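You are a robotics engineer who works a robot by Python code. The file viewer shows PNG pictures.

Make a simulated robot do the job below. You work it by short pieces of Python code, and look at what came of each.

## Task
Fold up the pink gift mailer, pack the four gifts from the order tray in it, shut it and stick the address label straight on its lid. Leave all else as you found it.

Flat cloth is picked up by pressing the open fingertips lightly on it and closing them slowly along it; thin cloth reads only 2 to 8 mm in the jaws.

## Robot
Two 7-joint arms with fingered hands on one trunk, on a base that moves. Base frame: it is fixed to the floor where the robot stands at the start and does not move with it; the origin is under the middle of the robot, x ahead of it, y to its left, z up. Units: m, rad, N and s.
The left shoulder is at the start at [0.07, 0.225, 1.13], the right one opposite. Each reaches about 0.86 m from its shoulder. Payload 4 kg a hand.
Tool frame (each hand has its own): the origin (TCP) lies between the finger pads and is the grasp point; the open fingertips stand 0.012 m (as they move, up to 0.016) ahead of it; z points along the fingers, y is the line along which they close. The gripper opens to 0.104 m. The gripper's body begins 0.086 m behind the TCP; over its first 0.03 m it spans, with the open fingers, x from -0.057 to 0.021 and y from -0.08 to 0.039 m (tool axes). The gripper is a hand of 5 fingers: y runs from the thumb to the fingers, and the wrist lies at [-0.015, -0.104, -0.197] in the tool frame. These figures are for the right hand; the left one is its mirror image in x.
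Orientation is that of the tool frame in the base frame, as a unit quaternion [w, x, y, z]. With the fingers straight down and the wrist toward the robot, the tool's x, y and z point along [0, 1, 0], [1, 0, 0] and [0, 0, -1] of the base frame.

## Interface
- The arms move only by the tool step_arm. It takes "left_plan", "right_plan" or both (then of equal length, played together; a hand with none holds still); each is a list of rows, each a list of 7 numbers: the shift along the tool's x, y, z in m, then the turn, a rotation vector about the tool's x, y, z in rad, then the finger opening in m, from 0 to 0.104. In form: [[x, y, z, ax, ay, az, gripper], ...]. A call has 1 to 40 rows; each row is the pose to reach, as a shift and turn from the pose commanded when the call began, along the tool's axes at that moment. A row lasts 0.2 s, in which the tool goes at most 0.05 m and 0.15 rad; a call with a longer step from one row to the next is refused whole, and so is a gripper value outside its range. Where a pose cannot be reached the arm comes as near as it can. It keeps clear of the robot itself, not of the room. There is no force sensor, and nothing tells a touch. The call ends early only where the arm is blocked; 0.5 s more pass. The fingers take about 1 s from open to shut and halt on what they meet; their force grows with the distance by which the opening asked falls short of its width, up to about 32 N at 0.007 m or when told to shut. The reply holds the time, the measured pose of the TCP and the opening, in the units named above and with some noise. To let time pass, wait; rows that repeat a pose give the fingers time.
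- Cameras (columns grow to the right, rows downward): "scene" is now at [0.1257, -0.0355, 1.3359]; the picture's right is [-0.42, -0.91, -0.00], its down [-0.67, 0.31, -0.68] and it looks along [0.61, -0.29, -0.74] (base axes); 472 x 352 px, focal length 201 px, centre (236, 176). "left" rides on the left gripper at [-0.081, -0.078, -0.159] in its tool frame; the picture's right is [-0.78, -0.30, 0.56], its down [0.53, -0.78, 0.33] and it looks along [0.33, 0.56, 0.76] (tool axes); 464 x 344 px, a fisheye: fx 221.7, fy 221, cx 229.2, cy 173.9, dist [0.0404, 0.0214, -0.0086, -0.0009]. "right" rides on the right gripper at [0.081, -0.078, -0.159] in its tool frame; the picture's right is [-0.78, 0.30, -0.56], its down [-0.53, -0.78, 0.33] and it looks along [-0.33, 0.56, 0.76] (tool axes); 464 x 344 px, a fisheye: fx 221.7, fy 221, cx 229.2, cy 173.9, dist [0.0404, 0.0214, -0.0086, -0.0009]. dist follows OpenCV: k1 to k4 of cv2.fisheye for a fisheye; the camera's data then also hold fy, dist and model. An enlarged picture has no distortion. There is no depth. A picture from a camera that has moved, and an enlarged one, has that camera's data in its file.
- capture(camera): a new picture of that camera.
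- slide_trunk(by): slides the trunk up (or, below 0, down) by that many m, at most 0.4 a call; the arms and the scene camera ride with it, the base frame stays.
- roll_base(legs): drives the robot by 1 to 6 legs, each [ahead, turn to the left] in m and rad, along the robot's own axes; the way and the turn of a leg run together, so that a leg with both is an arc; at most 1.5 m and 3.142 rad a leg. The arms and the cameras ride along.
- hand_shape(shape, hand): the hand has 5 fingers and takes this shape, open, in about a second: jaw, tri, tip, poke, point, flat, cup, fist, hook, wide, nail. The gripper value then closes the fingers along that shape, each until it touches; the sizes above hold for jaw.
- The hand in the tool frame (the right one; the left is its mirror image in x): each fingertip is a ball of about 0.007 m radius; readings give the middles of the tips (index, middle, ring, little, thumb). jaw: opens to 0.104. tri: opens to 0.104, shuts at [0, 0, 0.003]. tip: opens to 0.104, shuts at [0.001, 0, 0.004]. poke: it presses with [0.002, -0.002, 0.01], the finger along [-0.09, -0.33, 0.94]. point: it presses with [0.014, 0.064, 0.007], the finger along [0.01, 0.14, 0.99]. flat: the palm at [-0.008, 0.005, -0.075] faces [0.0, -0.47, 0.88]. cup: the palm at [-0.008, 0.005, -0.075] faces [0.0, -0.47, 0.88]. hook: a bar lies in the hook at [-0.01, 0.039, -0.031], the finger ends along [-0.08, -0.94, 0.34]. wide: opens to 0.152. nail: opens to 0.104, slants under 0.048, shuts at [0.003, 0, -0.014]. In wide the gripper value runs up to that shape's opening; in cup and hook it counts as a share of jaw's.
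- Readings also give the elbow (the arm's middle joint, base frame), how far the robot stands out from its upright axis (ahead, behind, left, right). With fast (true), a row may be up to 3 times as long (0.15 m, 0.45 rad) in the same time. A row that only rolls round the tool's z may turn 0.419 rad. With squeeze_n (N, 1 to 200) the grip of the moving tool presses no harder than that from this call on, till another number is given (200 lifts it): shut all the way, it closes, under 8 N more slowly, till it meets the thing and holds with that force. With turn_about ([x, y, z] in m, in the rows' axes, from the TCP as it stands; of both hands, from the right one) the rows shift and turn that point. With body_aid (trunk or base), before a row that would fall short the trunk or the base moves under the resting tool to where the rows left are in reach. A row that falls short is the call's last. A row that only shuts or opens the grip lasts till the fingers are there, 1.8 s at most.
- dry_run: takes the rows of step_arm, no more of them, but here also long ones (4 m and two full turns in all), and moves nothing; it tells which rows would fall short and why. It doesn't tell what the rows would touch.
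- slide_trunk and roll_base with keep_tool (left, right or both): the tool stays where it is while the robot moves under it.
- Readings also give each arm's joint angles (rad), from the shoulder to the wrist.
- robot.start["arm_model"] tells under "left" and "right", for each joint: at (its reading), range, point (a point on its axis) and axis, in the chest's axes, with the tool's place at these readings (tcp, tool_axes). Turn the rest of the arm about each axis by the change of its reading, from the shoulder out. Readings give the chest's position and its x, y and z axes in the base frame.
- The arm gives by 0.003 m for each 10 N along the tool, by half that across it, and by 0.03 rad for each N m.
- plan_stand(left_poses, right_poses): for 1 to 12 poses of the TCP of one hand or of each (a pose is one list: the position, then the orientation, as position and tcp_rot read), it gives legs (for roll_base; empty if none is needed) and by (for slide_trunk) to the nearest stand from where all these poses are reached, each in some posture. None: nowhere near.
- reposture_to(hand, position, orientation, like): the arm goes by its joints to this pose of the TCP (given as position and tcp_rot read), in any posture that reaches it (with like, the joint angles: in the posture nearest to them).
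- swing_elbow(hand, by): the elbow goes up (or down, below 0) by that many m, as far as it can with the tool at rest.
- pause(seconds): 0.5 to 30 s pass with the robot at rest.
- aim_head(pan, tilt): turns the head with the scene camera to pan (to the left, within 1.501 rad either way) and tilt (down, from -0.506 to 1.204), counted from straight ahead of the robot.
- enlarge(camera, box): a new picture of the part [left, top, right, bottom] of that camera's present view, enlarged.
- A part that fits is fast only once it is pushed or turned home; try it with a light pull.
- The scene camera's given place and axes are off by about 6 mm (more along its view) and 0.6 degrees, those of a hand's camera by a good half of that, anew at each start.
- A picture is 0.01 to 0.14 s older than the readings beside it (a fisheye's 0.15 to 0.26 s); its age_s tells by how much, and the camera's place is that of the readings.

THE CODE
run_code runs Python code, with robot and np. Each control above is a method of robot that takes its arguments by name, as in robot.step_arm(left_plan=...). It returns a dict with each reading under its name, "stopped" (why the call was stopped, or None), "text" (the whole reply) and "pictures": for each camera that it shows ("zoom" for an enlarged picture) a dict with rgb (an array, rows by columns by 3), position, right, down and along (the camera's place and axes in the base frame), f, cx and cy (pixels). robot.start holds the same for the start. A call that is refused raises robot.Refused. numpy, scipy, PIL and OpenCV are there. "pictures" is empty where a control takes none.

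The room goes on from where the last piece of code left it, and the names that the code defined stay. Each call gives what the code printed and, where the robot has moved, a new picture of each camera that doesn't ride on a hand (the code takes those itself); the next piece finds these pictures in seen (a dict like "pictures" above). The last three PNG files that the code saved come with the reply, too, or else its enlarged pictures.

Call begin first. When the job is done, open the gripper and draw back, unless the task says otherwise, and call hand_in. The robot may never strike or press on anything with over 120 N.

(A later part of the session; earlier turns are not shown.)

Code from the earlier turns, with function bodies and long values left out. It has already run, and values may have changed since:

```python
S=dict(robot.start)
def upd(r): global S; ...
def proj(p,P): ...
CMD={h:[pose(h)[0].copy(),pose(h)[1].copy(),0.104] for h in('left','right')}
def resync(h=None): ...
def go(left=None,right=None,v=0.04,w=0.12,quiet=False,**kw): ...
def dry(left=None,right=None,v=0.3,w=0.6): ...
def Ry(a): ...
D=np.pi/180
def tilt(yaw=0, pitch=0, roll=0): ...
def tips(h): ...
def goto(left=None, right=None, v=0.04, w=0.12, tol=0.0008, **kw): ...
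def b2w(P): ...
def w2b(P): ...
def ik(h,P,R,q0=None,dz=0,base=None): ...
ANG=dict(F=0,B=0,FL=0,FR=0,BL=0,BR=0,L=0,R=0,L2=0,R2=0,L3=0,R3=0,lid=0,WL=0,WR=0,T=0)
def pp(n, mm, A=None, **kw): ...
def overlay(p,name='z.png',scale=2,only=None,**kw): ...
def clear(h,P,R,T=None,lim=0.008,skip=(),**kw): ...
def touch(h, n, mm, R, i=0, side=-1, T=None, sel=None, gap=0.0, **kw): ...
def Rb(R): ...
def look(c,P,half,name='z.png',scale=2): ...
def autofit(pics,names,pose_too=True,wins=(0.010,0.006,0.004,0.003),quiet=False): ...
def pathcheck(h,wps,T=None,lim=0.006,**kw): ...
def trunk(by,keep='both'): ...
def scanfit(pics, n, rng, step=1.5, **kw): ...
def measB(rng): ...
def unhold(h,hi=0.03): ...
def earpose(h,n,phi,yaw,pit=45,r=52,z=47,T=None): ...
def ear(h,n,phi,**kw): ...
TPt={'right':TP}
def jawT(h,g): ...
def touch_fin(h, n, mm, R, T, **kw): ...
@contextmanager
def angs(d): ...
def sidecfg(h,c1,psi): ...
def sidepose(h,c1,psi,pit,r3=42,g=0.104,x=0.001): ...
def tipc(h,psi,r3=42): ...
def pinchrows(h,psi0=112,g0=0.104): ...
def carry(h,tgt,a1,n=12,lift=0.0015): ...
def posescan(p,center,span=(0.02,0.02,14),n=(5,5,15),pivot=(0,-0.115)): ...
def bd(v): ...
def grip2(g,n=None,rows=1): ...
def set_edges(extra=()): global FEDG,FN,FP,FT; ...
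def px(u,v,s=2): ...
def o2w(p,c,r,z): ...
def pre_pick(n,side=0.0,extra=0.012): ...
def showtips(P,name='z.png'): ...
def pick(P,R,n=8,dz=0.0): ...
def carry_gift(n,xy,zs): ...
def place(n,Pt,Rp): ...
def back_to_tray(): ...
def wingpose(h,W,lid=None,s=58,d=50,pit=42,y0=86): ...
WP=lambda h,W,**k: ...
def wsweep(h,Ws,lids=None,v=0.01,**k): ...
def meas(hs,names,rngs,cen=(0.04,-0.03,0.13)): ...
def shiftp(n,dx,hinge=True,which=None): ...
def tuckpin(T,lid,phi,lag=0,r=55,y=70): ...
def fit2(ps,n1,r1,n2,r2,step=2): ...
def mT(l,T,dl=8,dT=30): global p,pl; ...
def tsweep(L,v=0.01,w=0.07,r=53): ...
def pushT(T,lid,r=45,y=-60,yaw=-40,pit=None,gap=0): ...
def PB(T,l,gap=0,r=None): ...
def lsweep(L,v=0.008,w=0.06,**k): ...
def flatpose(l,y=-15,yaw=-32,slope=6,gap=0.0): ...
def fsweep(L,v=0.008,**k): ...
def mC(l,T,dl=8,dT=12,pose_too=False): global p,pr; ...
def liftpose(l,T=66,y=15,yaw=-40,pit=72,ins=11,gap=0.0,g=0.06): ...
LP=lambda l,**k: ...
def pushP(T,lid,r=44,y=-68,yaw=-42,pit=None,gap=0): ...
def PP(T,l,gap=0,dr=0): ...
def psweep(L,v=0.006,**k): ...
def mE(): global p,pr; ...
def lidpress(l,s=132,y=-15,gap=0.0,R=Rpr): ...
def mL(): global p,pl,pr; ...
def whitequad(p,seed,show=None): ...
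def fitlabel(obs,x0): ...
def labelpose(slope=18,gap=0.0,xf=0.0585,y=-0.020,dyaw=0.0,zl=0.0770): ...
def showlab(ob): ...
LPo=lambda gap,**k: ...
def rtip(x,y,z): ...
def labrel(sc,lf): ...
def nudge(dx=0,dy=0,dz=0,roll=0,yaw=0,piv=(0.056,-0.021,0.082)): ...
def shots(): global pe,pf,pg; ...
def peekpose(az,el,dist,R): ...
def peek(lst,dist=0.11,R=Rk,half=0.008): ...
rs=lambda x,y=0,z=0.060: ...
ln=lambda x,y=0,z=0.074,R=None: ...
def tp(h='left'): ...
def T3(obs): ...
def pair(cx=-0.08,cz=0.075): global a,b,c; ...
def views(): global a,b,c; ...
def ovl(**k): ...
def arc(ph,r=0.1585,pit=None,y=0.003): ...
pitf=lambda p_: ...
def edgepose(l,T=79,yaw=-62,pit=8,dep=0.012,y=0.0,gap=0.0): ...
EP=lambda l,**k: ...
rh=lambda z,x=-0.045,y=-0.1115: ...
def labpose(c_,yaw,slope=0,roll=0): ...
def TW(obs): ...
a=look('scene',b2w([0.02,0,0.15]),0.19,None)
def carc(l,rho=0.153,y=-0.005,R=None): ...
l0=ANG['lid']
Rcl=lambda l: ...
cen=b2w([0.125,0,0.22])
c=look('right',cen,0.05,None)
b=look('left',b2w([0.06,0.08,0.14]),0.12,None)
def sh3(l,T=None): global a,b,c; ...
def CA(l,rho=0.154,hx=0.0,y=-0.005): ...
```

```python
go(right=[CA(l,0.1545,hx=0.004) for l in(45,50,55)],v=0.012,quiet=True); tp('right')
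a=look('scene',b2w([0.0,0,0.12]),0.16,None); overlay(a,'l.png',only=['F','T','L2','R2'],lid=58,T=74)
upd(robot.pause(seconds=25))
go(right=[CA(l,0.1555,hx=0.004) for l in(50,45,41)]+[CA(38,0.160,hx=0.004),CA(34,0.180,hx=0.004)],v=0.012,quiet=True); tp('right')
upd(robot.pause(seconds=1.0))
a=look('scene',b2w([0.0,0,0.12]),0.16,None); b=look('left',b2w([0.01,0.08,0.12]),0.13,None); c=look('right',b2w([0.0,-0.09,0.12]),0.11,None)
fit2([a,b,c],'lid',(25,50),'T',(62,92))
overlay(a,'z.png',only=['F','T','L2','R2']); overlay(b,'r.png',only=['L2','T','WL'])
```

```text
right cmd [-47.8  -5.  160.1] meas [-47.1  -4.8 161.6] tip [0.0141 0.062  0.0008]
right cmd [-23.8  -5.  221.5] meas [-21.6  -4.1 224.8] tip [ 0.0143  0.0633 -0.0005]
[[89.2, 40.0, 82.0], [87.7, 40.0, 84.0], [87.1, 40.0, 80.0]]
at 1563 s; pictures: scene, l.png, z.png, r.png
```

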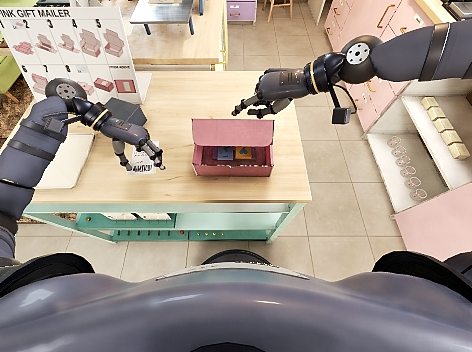

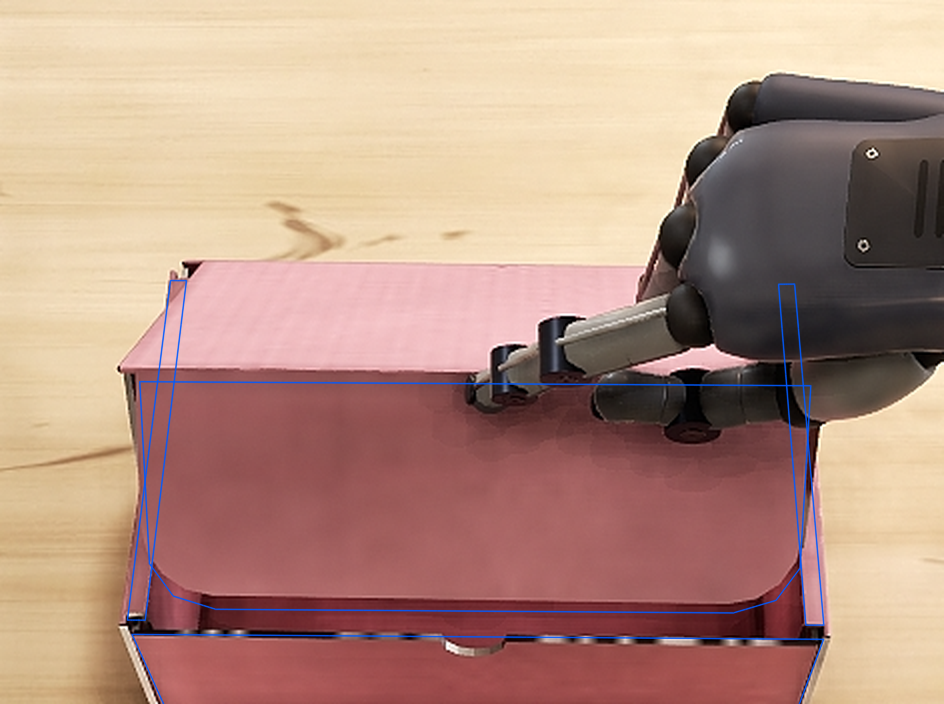

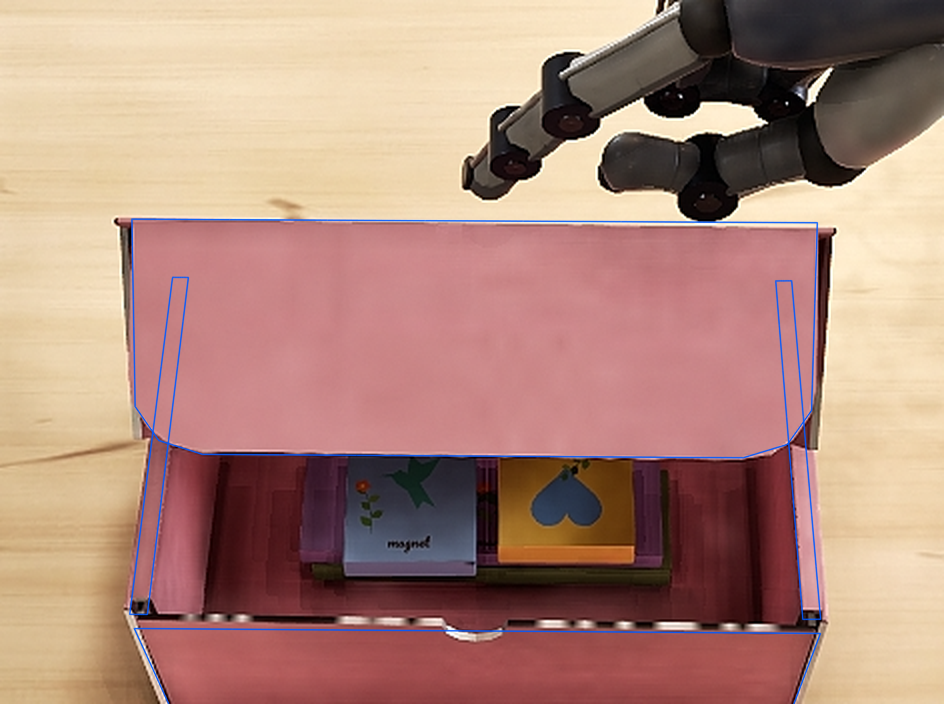

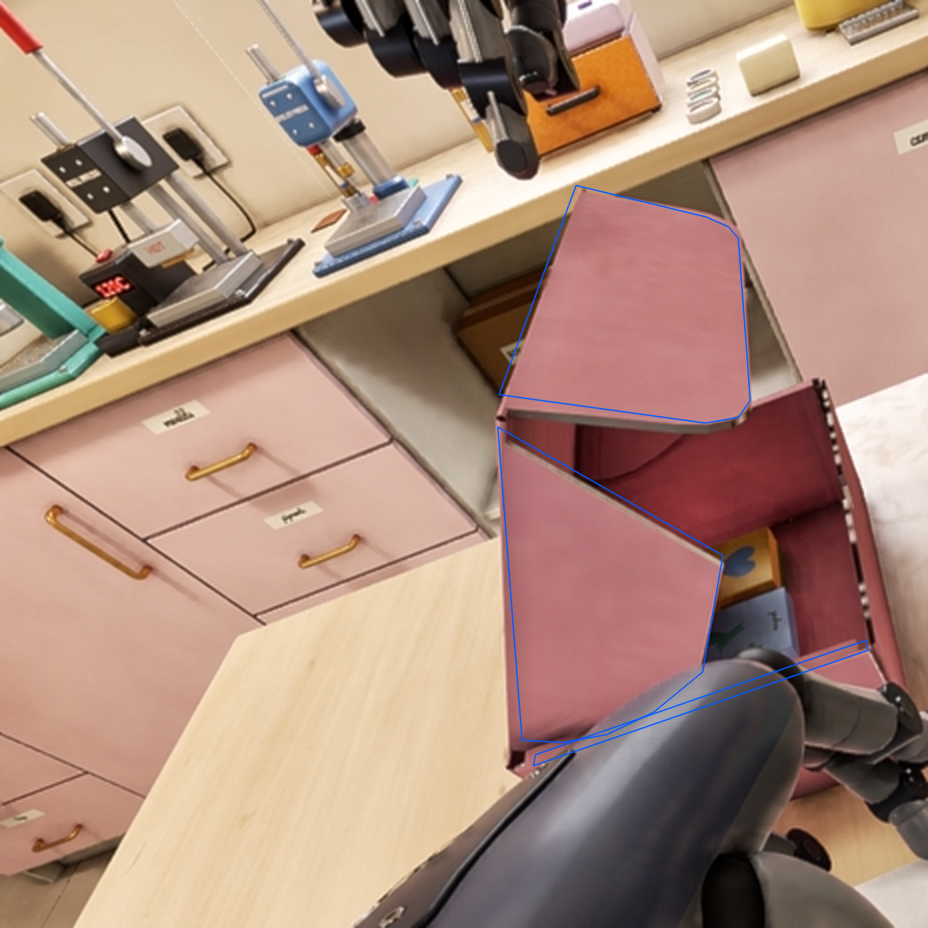

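```python
autofit([a,b,c],['lid','T','B'],wins=(0.005,0.004,0.003))
Rp=Rb(tilt(80,16)); LPp=lambda l,**k: (*lidpress(l,**{'s':130,'y':-5,'R':Rp,**k}),0.0)
q=None
for l in [ANG['lid'],50,65,78]:
    P,R,_=LPp(l); r=ik('right',P,R,q); q=r[0]
    with angs({'lid':l}): print(round(l),q.round(2),round(r[1],4),round(r[2],3),clear('right',P,R,TPt['right'],0.010))
P0=LPp(ANG['lid'],gap=0.008)[0]; Pn=CMD['right'][0]
wr=[(np.array([P0[0]+0.01,P0[1],Pn[2]]),Rp,0.0),(P0,Rp,0.0)]
pathcheck('right',wr,TPt['right'],0.006)
overlay(a,'z.png',only=['F','T','L2','R2']); overlay(c,'r.png',only=['R2','T','WR','F'])
```

```text
{'lid': 39.9, 'T': 79.9, 'B': 88.1} [ 0.616  -0.0574] -1.48 n 433 med 0.83
40 [ 1.88  0.76 -2.19  1.85 -0.53  0.38  2.02] 0.0 0.0 [('lid', 'thumb2', -1), ('T', 'thumb2', -1)]
50 [ 1.87  0.77 -2.22  1.91 -0.55  0.32  2.02] 0.0 0.0 [('lid', 'index_tip', 0), ('T', 'thumb2', 3)]
65 [ 1.83  0.78 -2.26  1.96 -0.58  0.24  1.99] 0.0 0.0 [('lid', 'index_tip', 0), ('T', 'thumb2', 8)]
78 [ 1.76  0.79 -2.26  1.97 -0.61  0.18  1.96] 0.0 0.0 [('lid', 'index_tip', 0)]
path 6 rows; clear
at 1563 s; pictures: z.png, r.png
```

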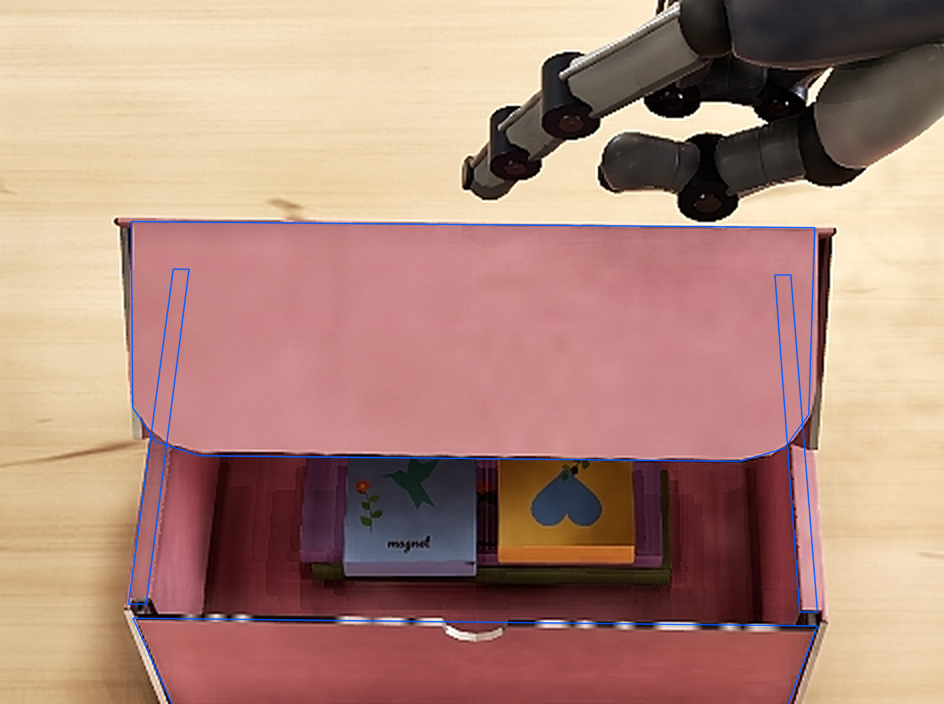

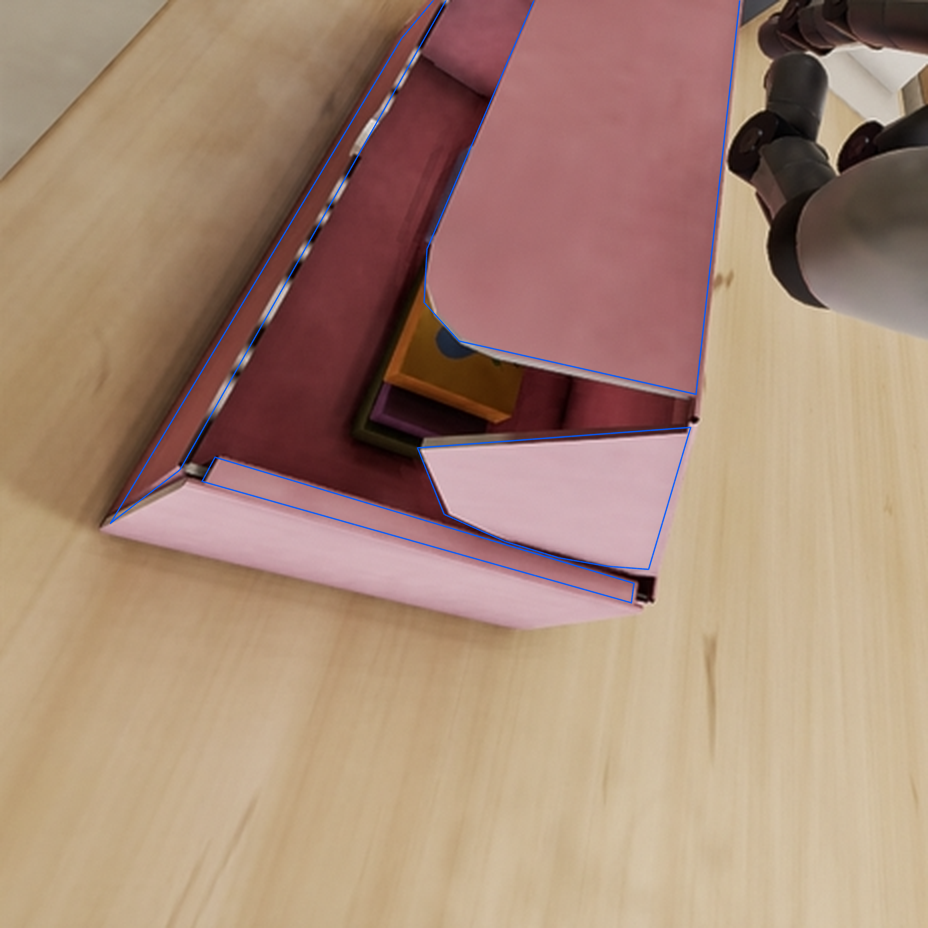

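```python
Rpl=lambda l: Rb(Ry(np.interp(l,[40,75],[14,0])*D)@tilt(84,16))
LPp=lambda l,**k: (*lidpress(l,**{'s':134,'y':-5,'R':Rpl(l),**k}),0.0)
l0=ANG['lid']; P0,R0,_=LPp(l0,gap=0.008); print(clear('right',LPp(l0)[0],R0,TPt['right'],0.010))
wr=[(np.array([P0[0]+0.008,P0[1],Pn[2]]),R0,0.0),(P0,R0,0.0)]
if pathcheck('right',wr,TPt['right'],0.006):
    go(right=wr,v=0.03,quiet=True)
    go(right=[LPp(l) for l in(l0,45,50,55,60,66)],v=0.012,quiet=True); tp('right')
sh3(65,80)
```

```text
[('lid', 'index_tip', 0), ('T', 'thumb2', 7)]
path 9 rows; clear
right cmd [-38.5  -5.  141.2] meas [-36.   -6.9 140.5] tip [0.0139 0.0617 0.0012]
at 1567 s; pictures: scene, z.png, l.png, r.png
```

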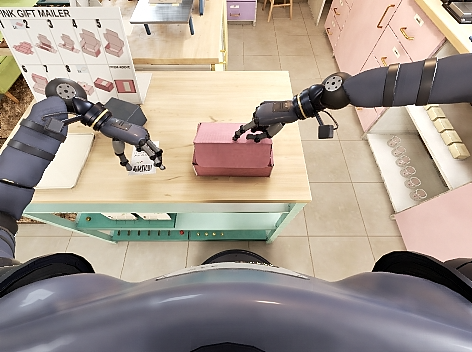

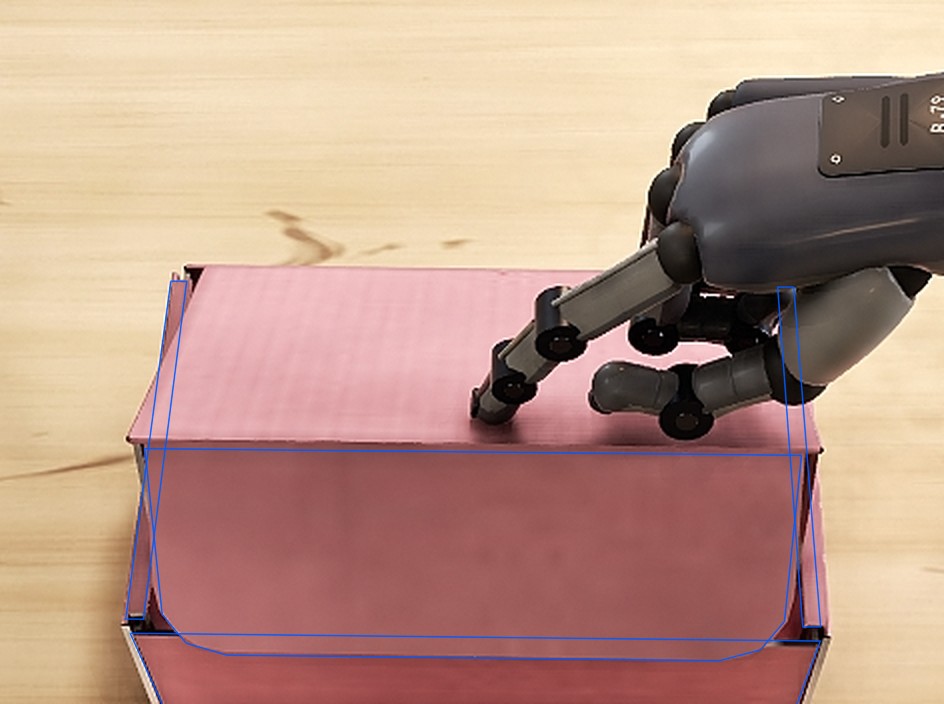

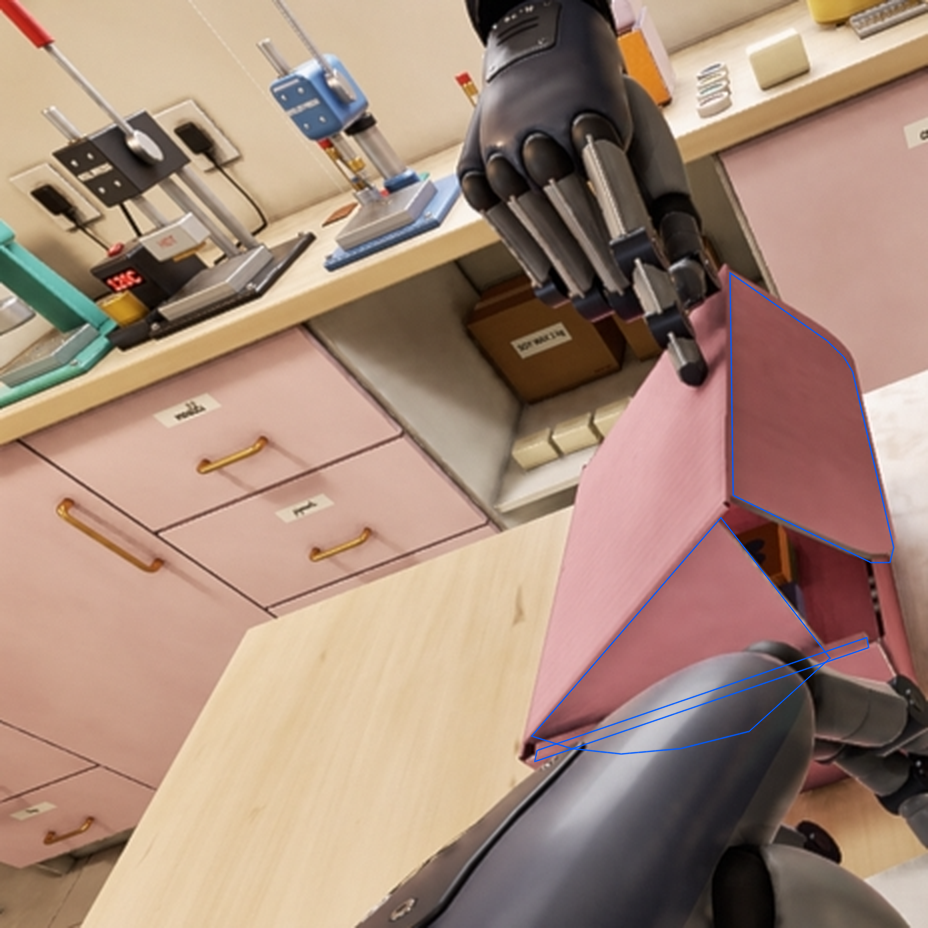

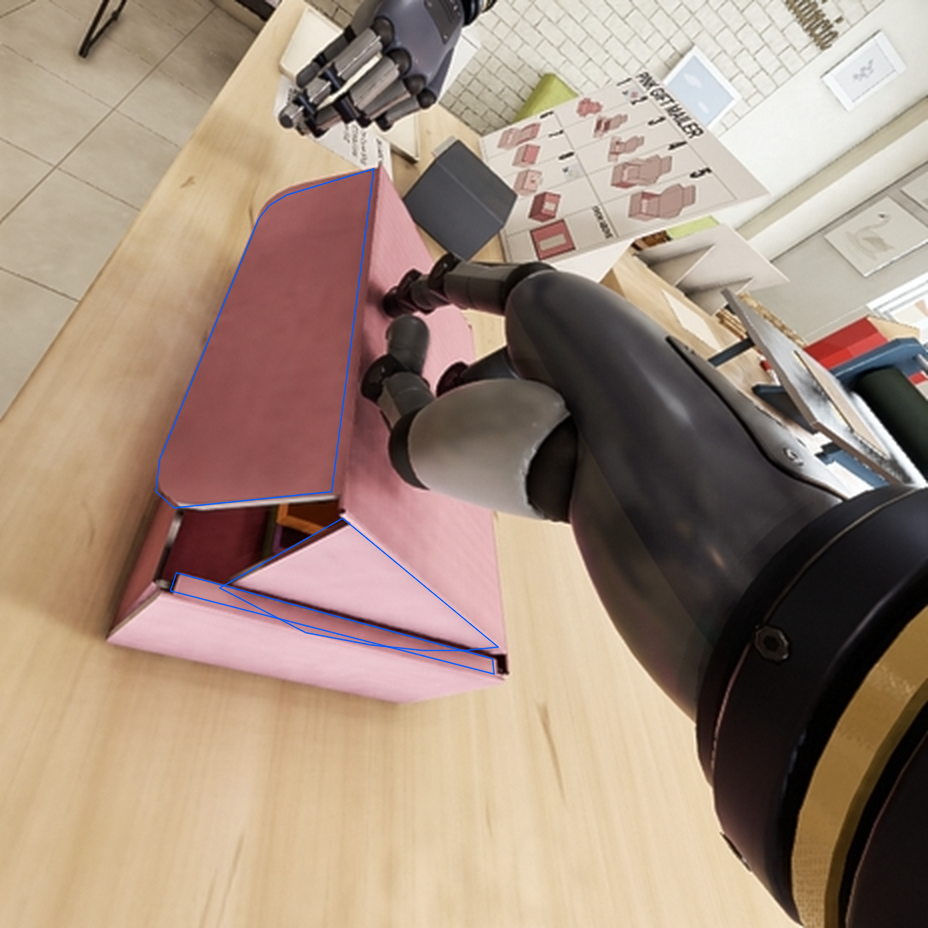

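```python
go(right=[LPp(l) for l in(70,75)],v=0.008,quiet=True); tp('right')
b=look('left',b2w([-0.06,0.1,0.10]),0.06,'l.png')
upd(robot.pause(seconds=25))
go(right=[LPp(l) for l in(70,65,60,55,50)],v=0.010,quiet=True); go(right=(CMD['right'][0]+[0,0,0.02],),v=0.02,quiet=True)
upd(robot.pause(seconds=2.0))
a=look('scene',b2w([0.0,0,0.10]),0.15,None); b=look('left',b2w([-0.01,0.08,0.11]),0.11,None); c=look('right',b2w([-0.02,-0.09,0.11]),0.10,None)
fit2([a,b,c],'lid',(48,68),'T',(66,92)); autofit([a,b,c],['lid','T','B','F'],wins=(0.004,0.003))
overlay(a,'z.png',only=['F','T','L2','R2']); overlay(c,'r.png',only=['R2','T','WR','F']); print(S['left_finger_gap'])
```

```text
right cmd [-47.4  -5.  122.1] meas [-45.2  -5.6 123.9] tip [0.0134 0.0629 0.    ]
[[88.3, 60.0, 78.0], [84.4, 62.0, 80.0], [82.3, 61.0, 78.0]]
{'lid': 59.2, 'T': 79.4, 'B': 89.1, 'F': 86.0} [ 0.6161 -0.0575] -1.26 n 289 med 0.74
0.0718
at 1599 s; pictures: scene, l.png, z.png, r.png
```

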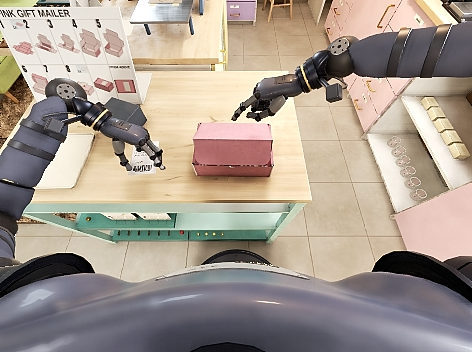

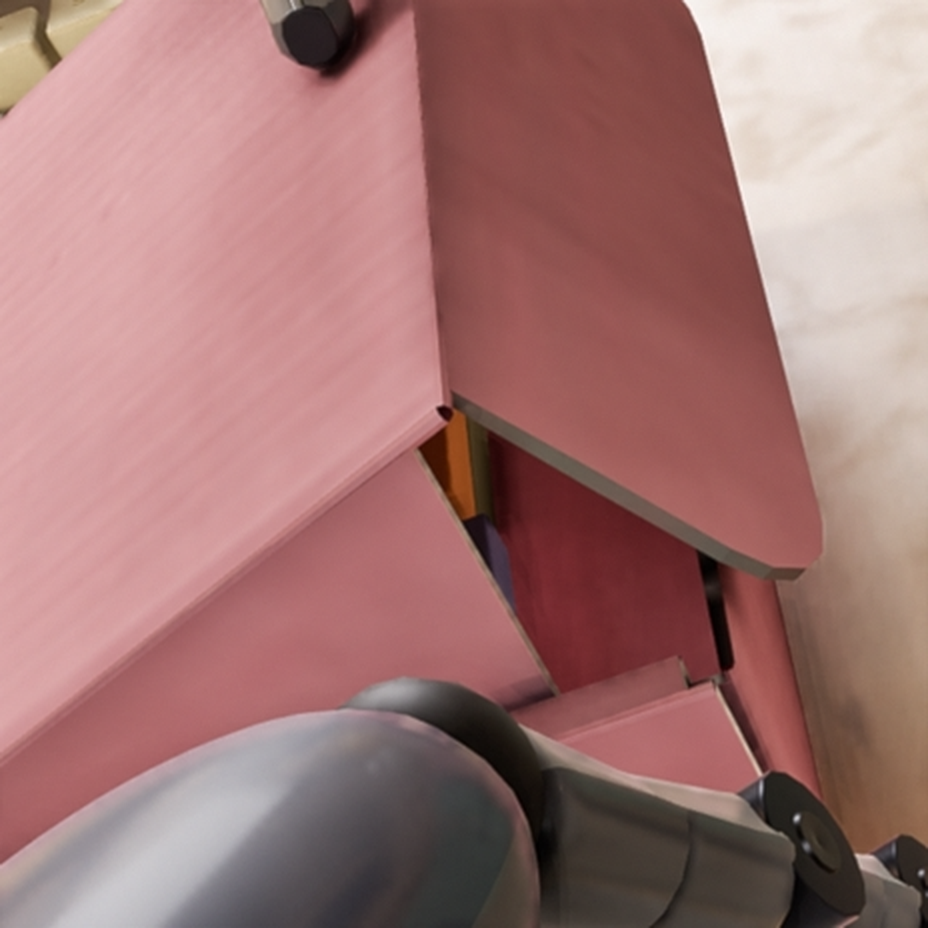

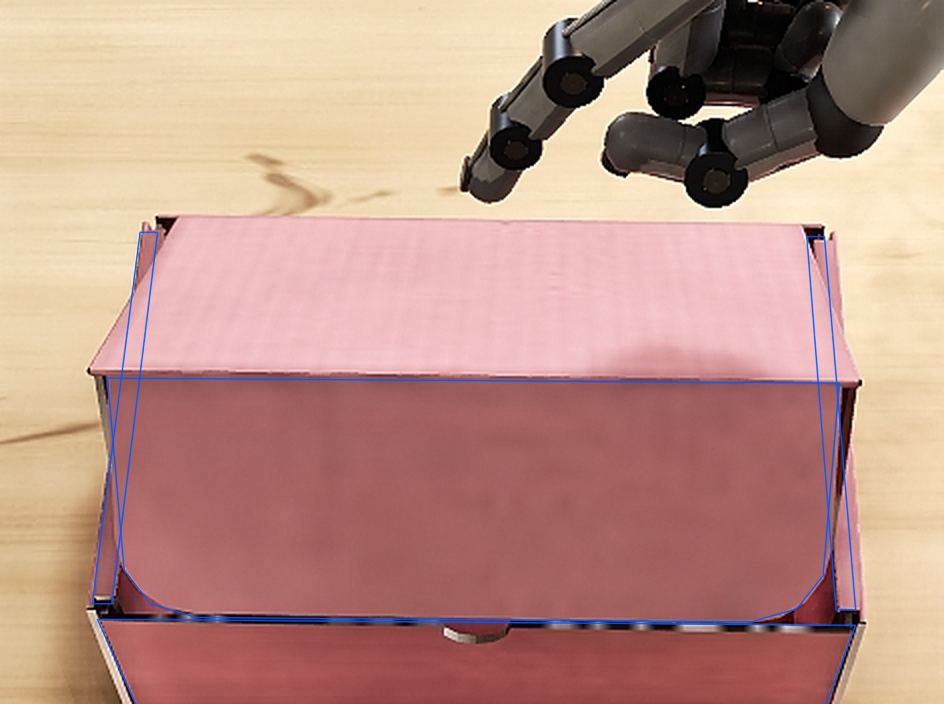

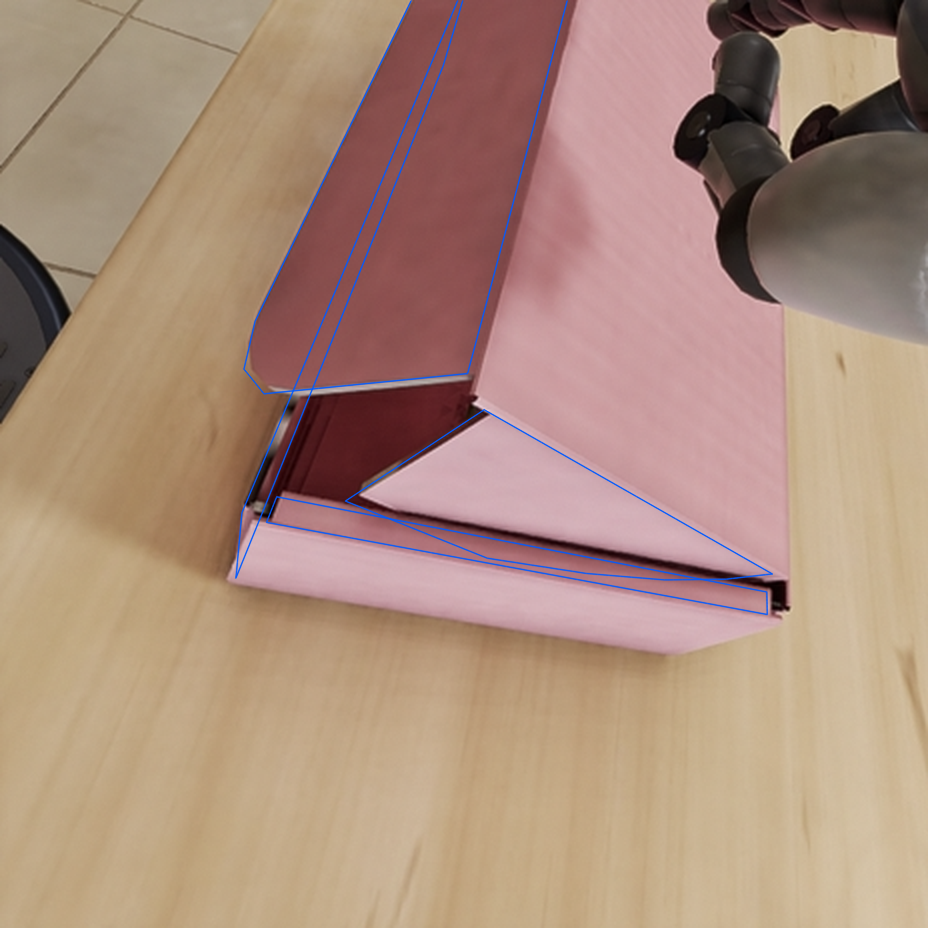

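```python
def PR(T,l,r=39,y=-8,yaw=42,pit=46,gap=0.0):
    R=Rb(tilt(yaw,pit))
    with angs({'T':T,'lid':l}):
        P,_=touch('right','T',(301.5+r,y),R,0,T=TPt['right'],sel=lambda nm,c:nm=='index_tip',gap=gap)
    return P,R,0.0
q=None
for T,l in [(79.4,59.2),(90,59.5),(100,60.5),(100,65),(98,70),(96,73)]:
    P,R,_=PR(T,l); r=ik('right',P,R,q); q=r[0]
    with angs({'lid':l,'T':T}): print(T,l,'tip',(w2b(pp('T',[370.5,0,-2]))*1000).round(),'ball',(w2b(P+R@TPt['right'][0])*1000).round(),q.round(2),round(r[1],4),clear('right',P,R,TPt['right'],0.012))
print(w2b(pp('F',[-152.5,0,0])))
P0,R0,_=PR(79.4,59.2,gap=0.012)
wr=[(CMD['right'][0]+bd([-0.06,-0.02,0.005]),Rb(tilt(70,24)),0.0),(P0+bd([-0.02,-0.01,0.03]),R0,0.0),(P0,R0,0.0)]
pathcheck('right',wr,TPt['right'],0.008); dry(right=wr)
```

```text
79.4 59.2 tip [-97.  -0. 104.] ball [-82.  -8. 130.] [ 1.04  0.91 -2.08  2.3  -1.04 -0.96  1.94] 0.0 [('T', 'index_tip', 0)]
90 59.5 tip [-87.  -0.  95.] ball [-77.  -8. 124.] [ 1.03  0.9  -2.07  2.28 -1.05 -0.95  1.96] 0.0 [('T', 'index_tip', 0)]
100 60.5 tip [-76.  -0.  87.] ball [-72.  -8. 117.] [ 1.03  0.89 -2.07  2.25 -1.07 -0.94  1.98] 0.0 [('T', 'index_tip', 0)]
100 65 tip [-77.  -0.  75.] ball [-75.  -8. 105.] [ 1.    0.88 -2.08  2.22 -1.1  -0.95  2.  ] 0.0 [('F', 'ring1', 8), ('T', 'index_tip', 0)]
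98 70 tip [-78.  -0.  62.] ball [-78.  -8.  93.] [ 0.97  0.86 -2.09  2.18 -1.14 -0.96  2.03] 0.0 [('F', 'ring1', 4), ('T', 'index_tip', 0)]
96 73 tip [-80.   0.  54.] ball [-80.  -8.  85.] [ 0.96  0.85 -2.09  2.16 -1.16 -0.97  2.04] 0.0 [('F', 'index_tip', 2), ('T', 'index_tip', 0)]
[-0.0803  0.      0.0754]
path 16 rows; clear
every row is in reach
right fingertips at the last pose, as now bent (base frame): [[0.479, -0.232, 0.962], [0.405, -0.286, 0.951], [0.404, -0.302, 0.953], [0.406, -0.315, 0.956], [0.439, -0.243, 0.957]]
at 1599 s; pictures: scene
```

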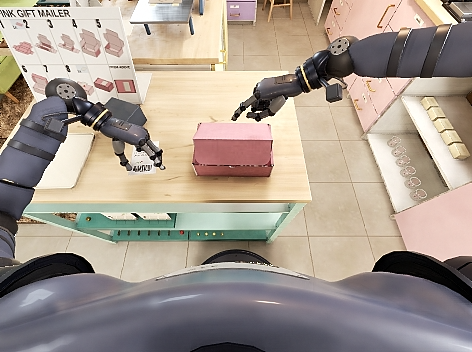

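```python
PRR=lambda T,l,**k: PR(T,l,**{'yaw':33,'pit':44,**k})
with angs({'lid':70,'T':98}): print(clear('right',*PRR(98,70)[:2],TPt['right'],0.014))
P0,R0,_=PRR(79.4,59.2,gap=0.010)
wr=[(CMD['right'][0]+bd([-0.06,-0.02,0.005]),Rb(tilt(68,24)),0.0),(P0+bd([-0.02,-0.01,0.03]),R0,0.0),(P0,R0,0.0)]
if pathcheck('right',wr,TPt['right'],0.007): goto(right=wr,v=0.04)
def sh4(l,T):
    global a,b,c
    k={'lid':l,'T':T}
    a=look('scene',b2w([-0.02,0,0.09]),0.13,None); b=look('left',b2w([-0.07,0.07,0.10]),0.06,None); c=look('right',b2w([-0.08,-0.03,0.09]),0.08,None)
    overlay(a,'z.png',only=['F','T','L2','R2'],**k); overlay(b,'l.png',only=['F','T'],**k); overlay(c,'r.png',only=['F','T'],**k)
go(right=[PRR(79.4,59.2),PRR(85,59.2),PRR(92,59.5)],v=0.005,quiet=True); tp('right')
sh4(59.5,92)
```

```text
[('F', 'index_tip', 9), ('T', 'index_tip', 0)]
path 17 rows; clear
Traceback (most recent call last):
  File "code272", line 5, in <module>
    if pathcheck('right',wr,TPt['right'],0.007): goto(right=wr,v=0.04)
                                                 ~~~~^^^^^^^^^^^^^^^^^
  File "code12", line 8, in goto
    ok=go(left,right,v,w,quiet=True,**kw)
  File "code4", line 48, in go
    return play(build(left,right,v,w),quiet,**kw)
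  File "code31", line 11, in play
    if 'every row is in reach' not in d['text']: raise Abort('DRY: '+str(notes(d['text'])))
                                                 ^^^^^^^^^^^^^^^^^^^^^^^^^^^^^^^^^^^^^^^^^^
Abort: DRY: ['right hand would fall short: row 8, 9, 10 (row 8: joint 4 at its end (1 is at the shoulder); short by 0.008 m and 0.052 rad; another posture of the arm reaches the last pose; with body_aid the robot looks for a place from which the rows are in reach)']
at 1599 s; pictures: scene
```

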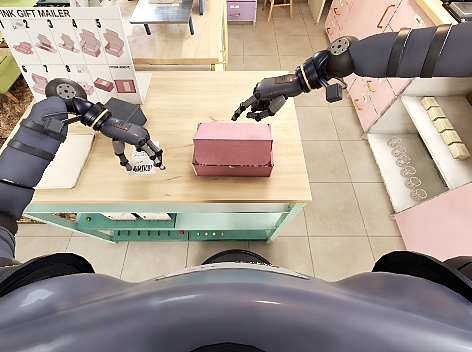

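```python
trunk(0.05)
for h in('left','right'): g_=CMD[h][2]; resync(h); CMD[h][2]=g_
print(CMD['left'][2],CMD['right'][2])
wr=[(CMD['right'][0]+bd([-0.06,-0.02,0.0]),Rb(tilt(68,26)),0.0),(P0+bd([-0.015,-0.01,0.02]),R0,0.0),(P0,R0,0.0)]
if pathcheck('right',wr,TPt['right'],0.007): goto(right=wr,v=0.04)
def sh4(l,T):
    global a,b,c
    k={'lid':l,'T':T}
    a=look('scene',b2w([-0.02,0,0.09]),0.13,None); b=look('left',b2w([-0.07,0.07,0.10]),0.06,None); c=look('right',b2w([-0.08,-0.03,0.09]),0.08,None)
    overlay(a,'z.png',only=['F','T','L2','R2'],**k); overlay(b,'l.png',only=['F','T'],**k); overlay(c,'r.png',only=['F','T'],**k)
go(right=[PRR(79.4,59.2),PRR(85,59.2),PRR(92,59.5)],v=0.005,quiet=True); tp('right')
sh4(59.5,92); print(S['left_finger_gap'])
```

```text
None [] [0.0975, -0.0979, 1.2652]
left pos [0.5221 0.1974 0.9147] err [ 0.      0.0034 -0.0001] rot err 0.006 gap 0.0717 elbow [0.31 0.4  1.07] q [ 0.44  0.83 -0.46  1.61  1.69 -1.69 -0.96]
right pos [ 0.6049 -0.1224  0.9968] err [0.0021 0.0009 0.0021] rot err 0.002 gap 0.0005 elbow [ 0.45 -0.49  1.29] q [ 1.72  0.72 -2.13  1.72 -0.44  0.56  1.94]
0.0 0.0
path 16 rows; clear
right pos [ 0.4964 -0.1003  0.9148] err [ 0.0003 -0.0012 -0.001 ] rot err 0.004 gap 0.0005 elbow [ 0.38 -0.51  1.1 ] q [ 0.88  0.78 -2.09  2.23 -1.03 -1.22  1.88]
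right cmd [-76.   -8.  123.2] meas [-75.1  -9.  123.2] tip [ 0.0134  0.0628 -0.0004]
0.0717
at 1605 s; pictures: scene, z.png, l.png, r.png
```

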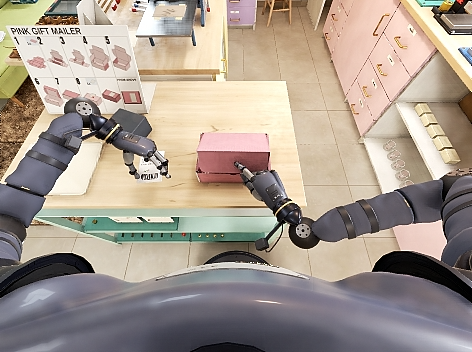

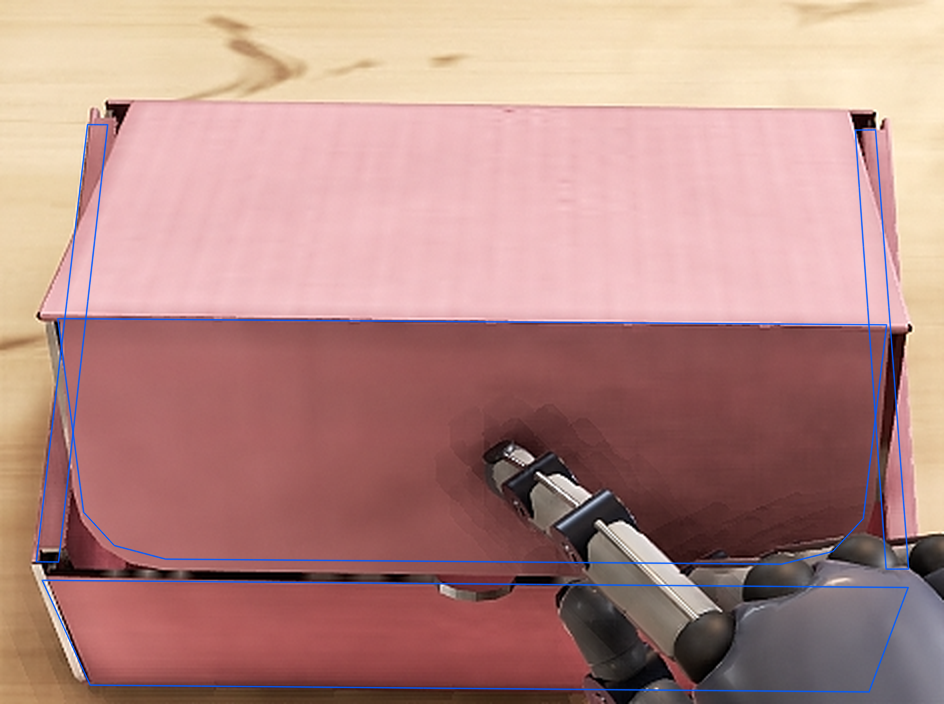

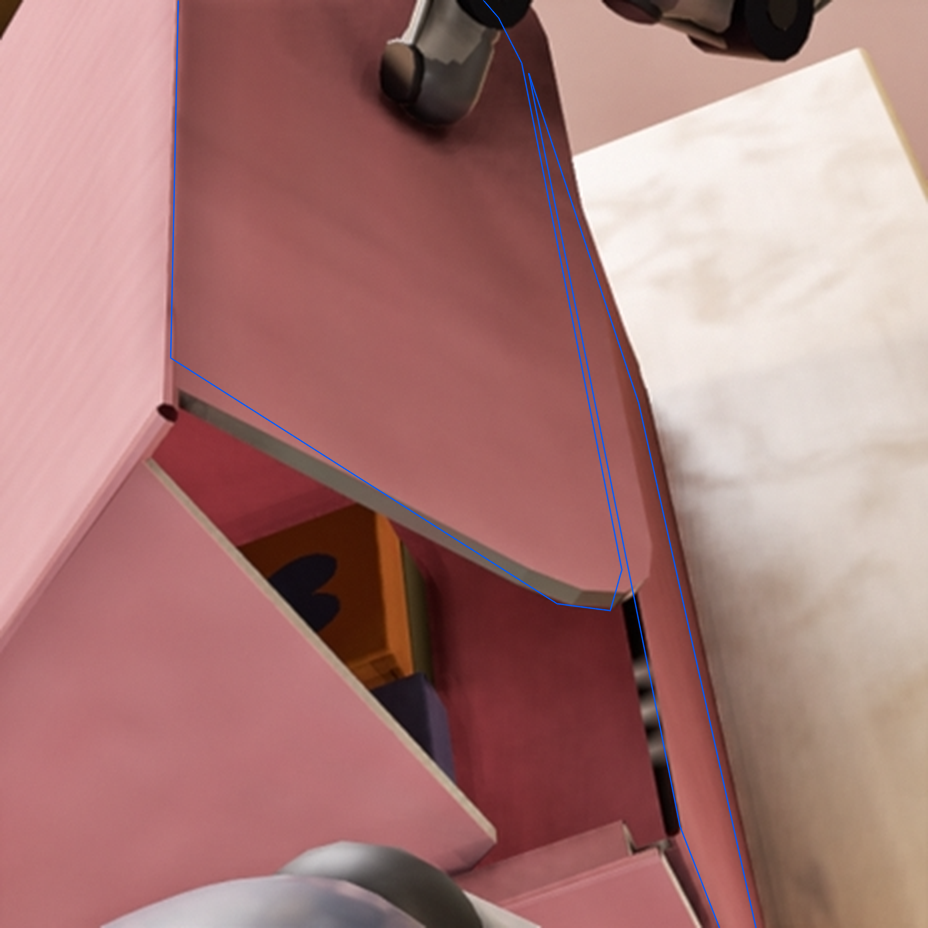

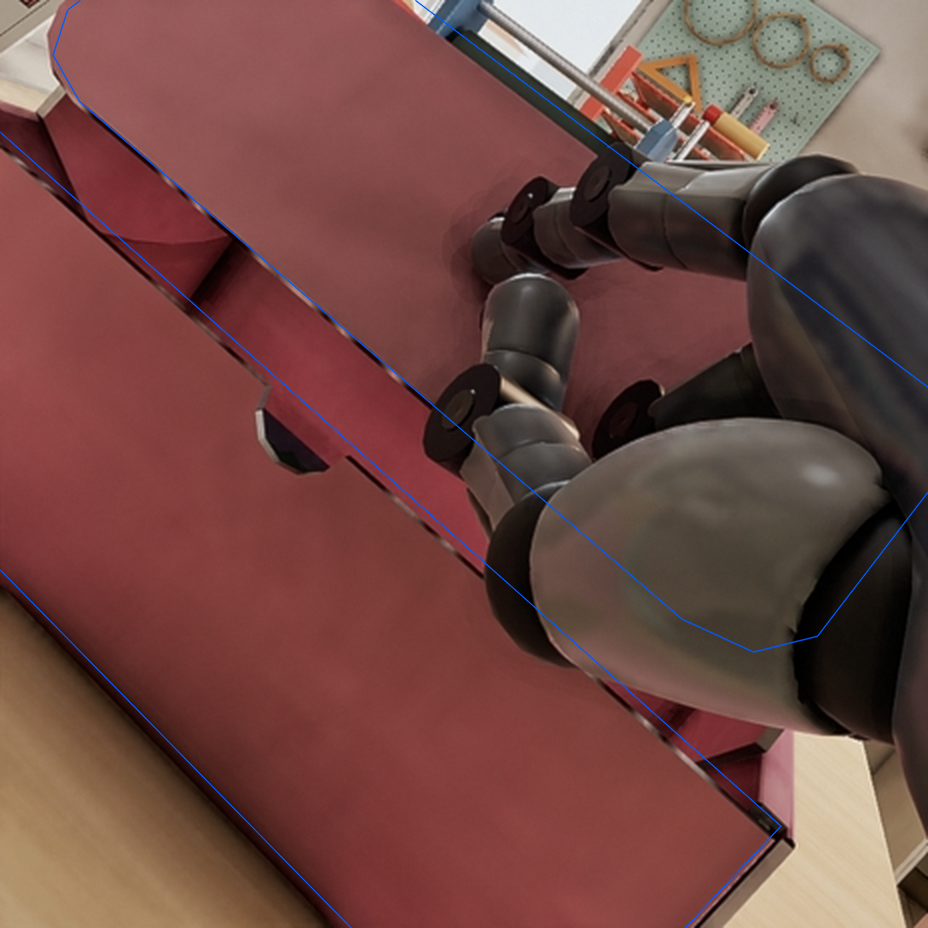

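```python
go(right=[PRR(98,59.8),PRR(105,60.2)],v=0.004,quiet=True); tp('right')
sh4(60.2,101)
```

```text
right cmd [-69.1  -8.  116.3] meas [-69.8  -9.5 115.5] tip [ 0.0134  0.0628 -0.0004]
at 1606 s; pictures: scene, z.png, l.png, r.png
```

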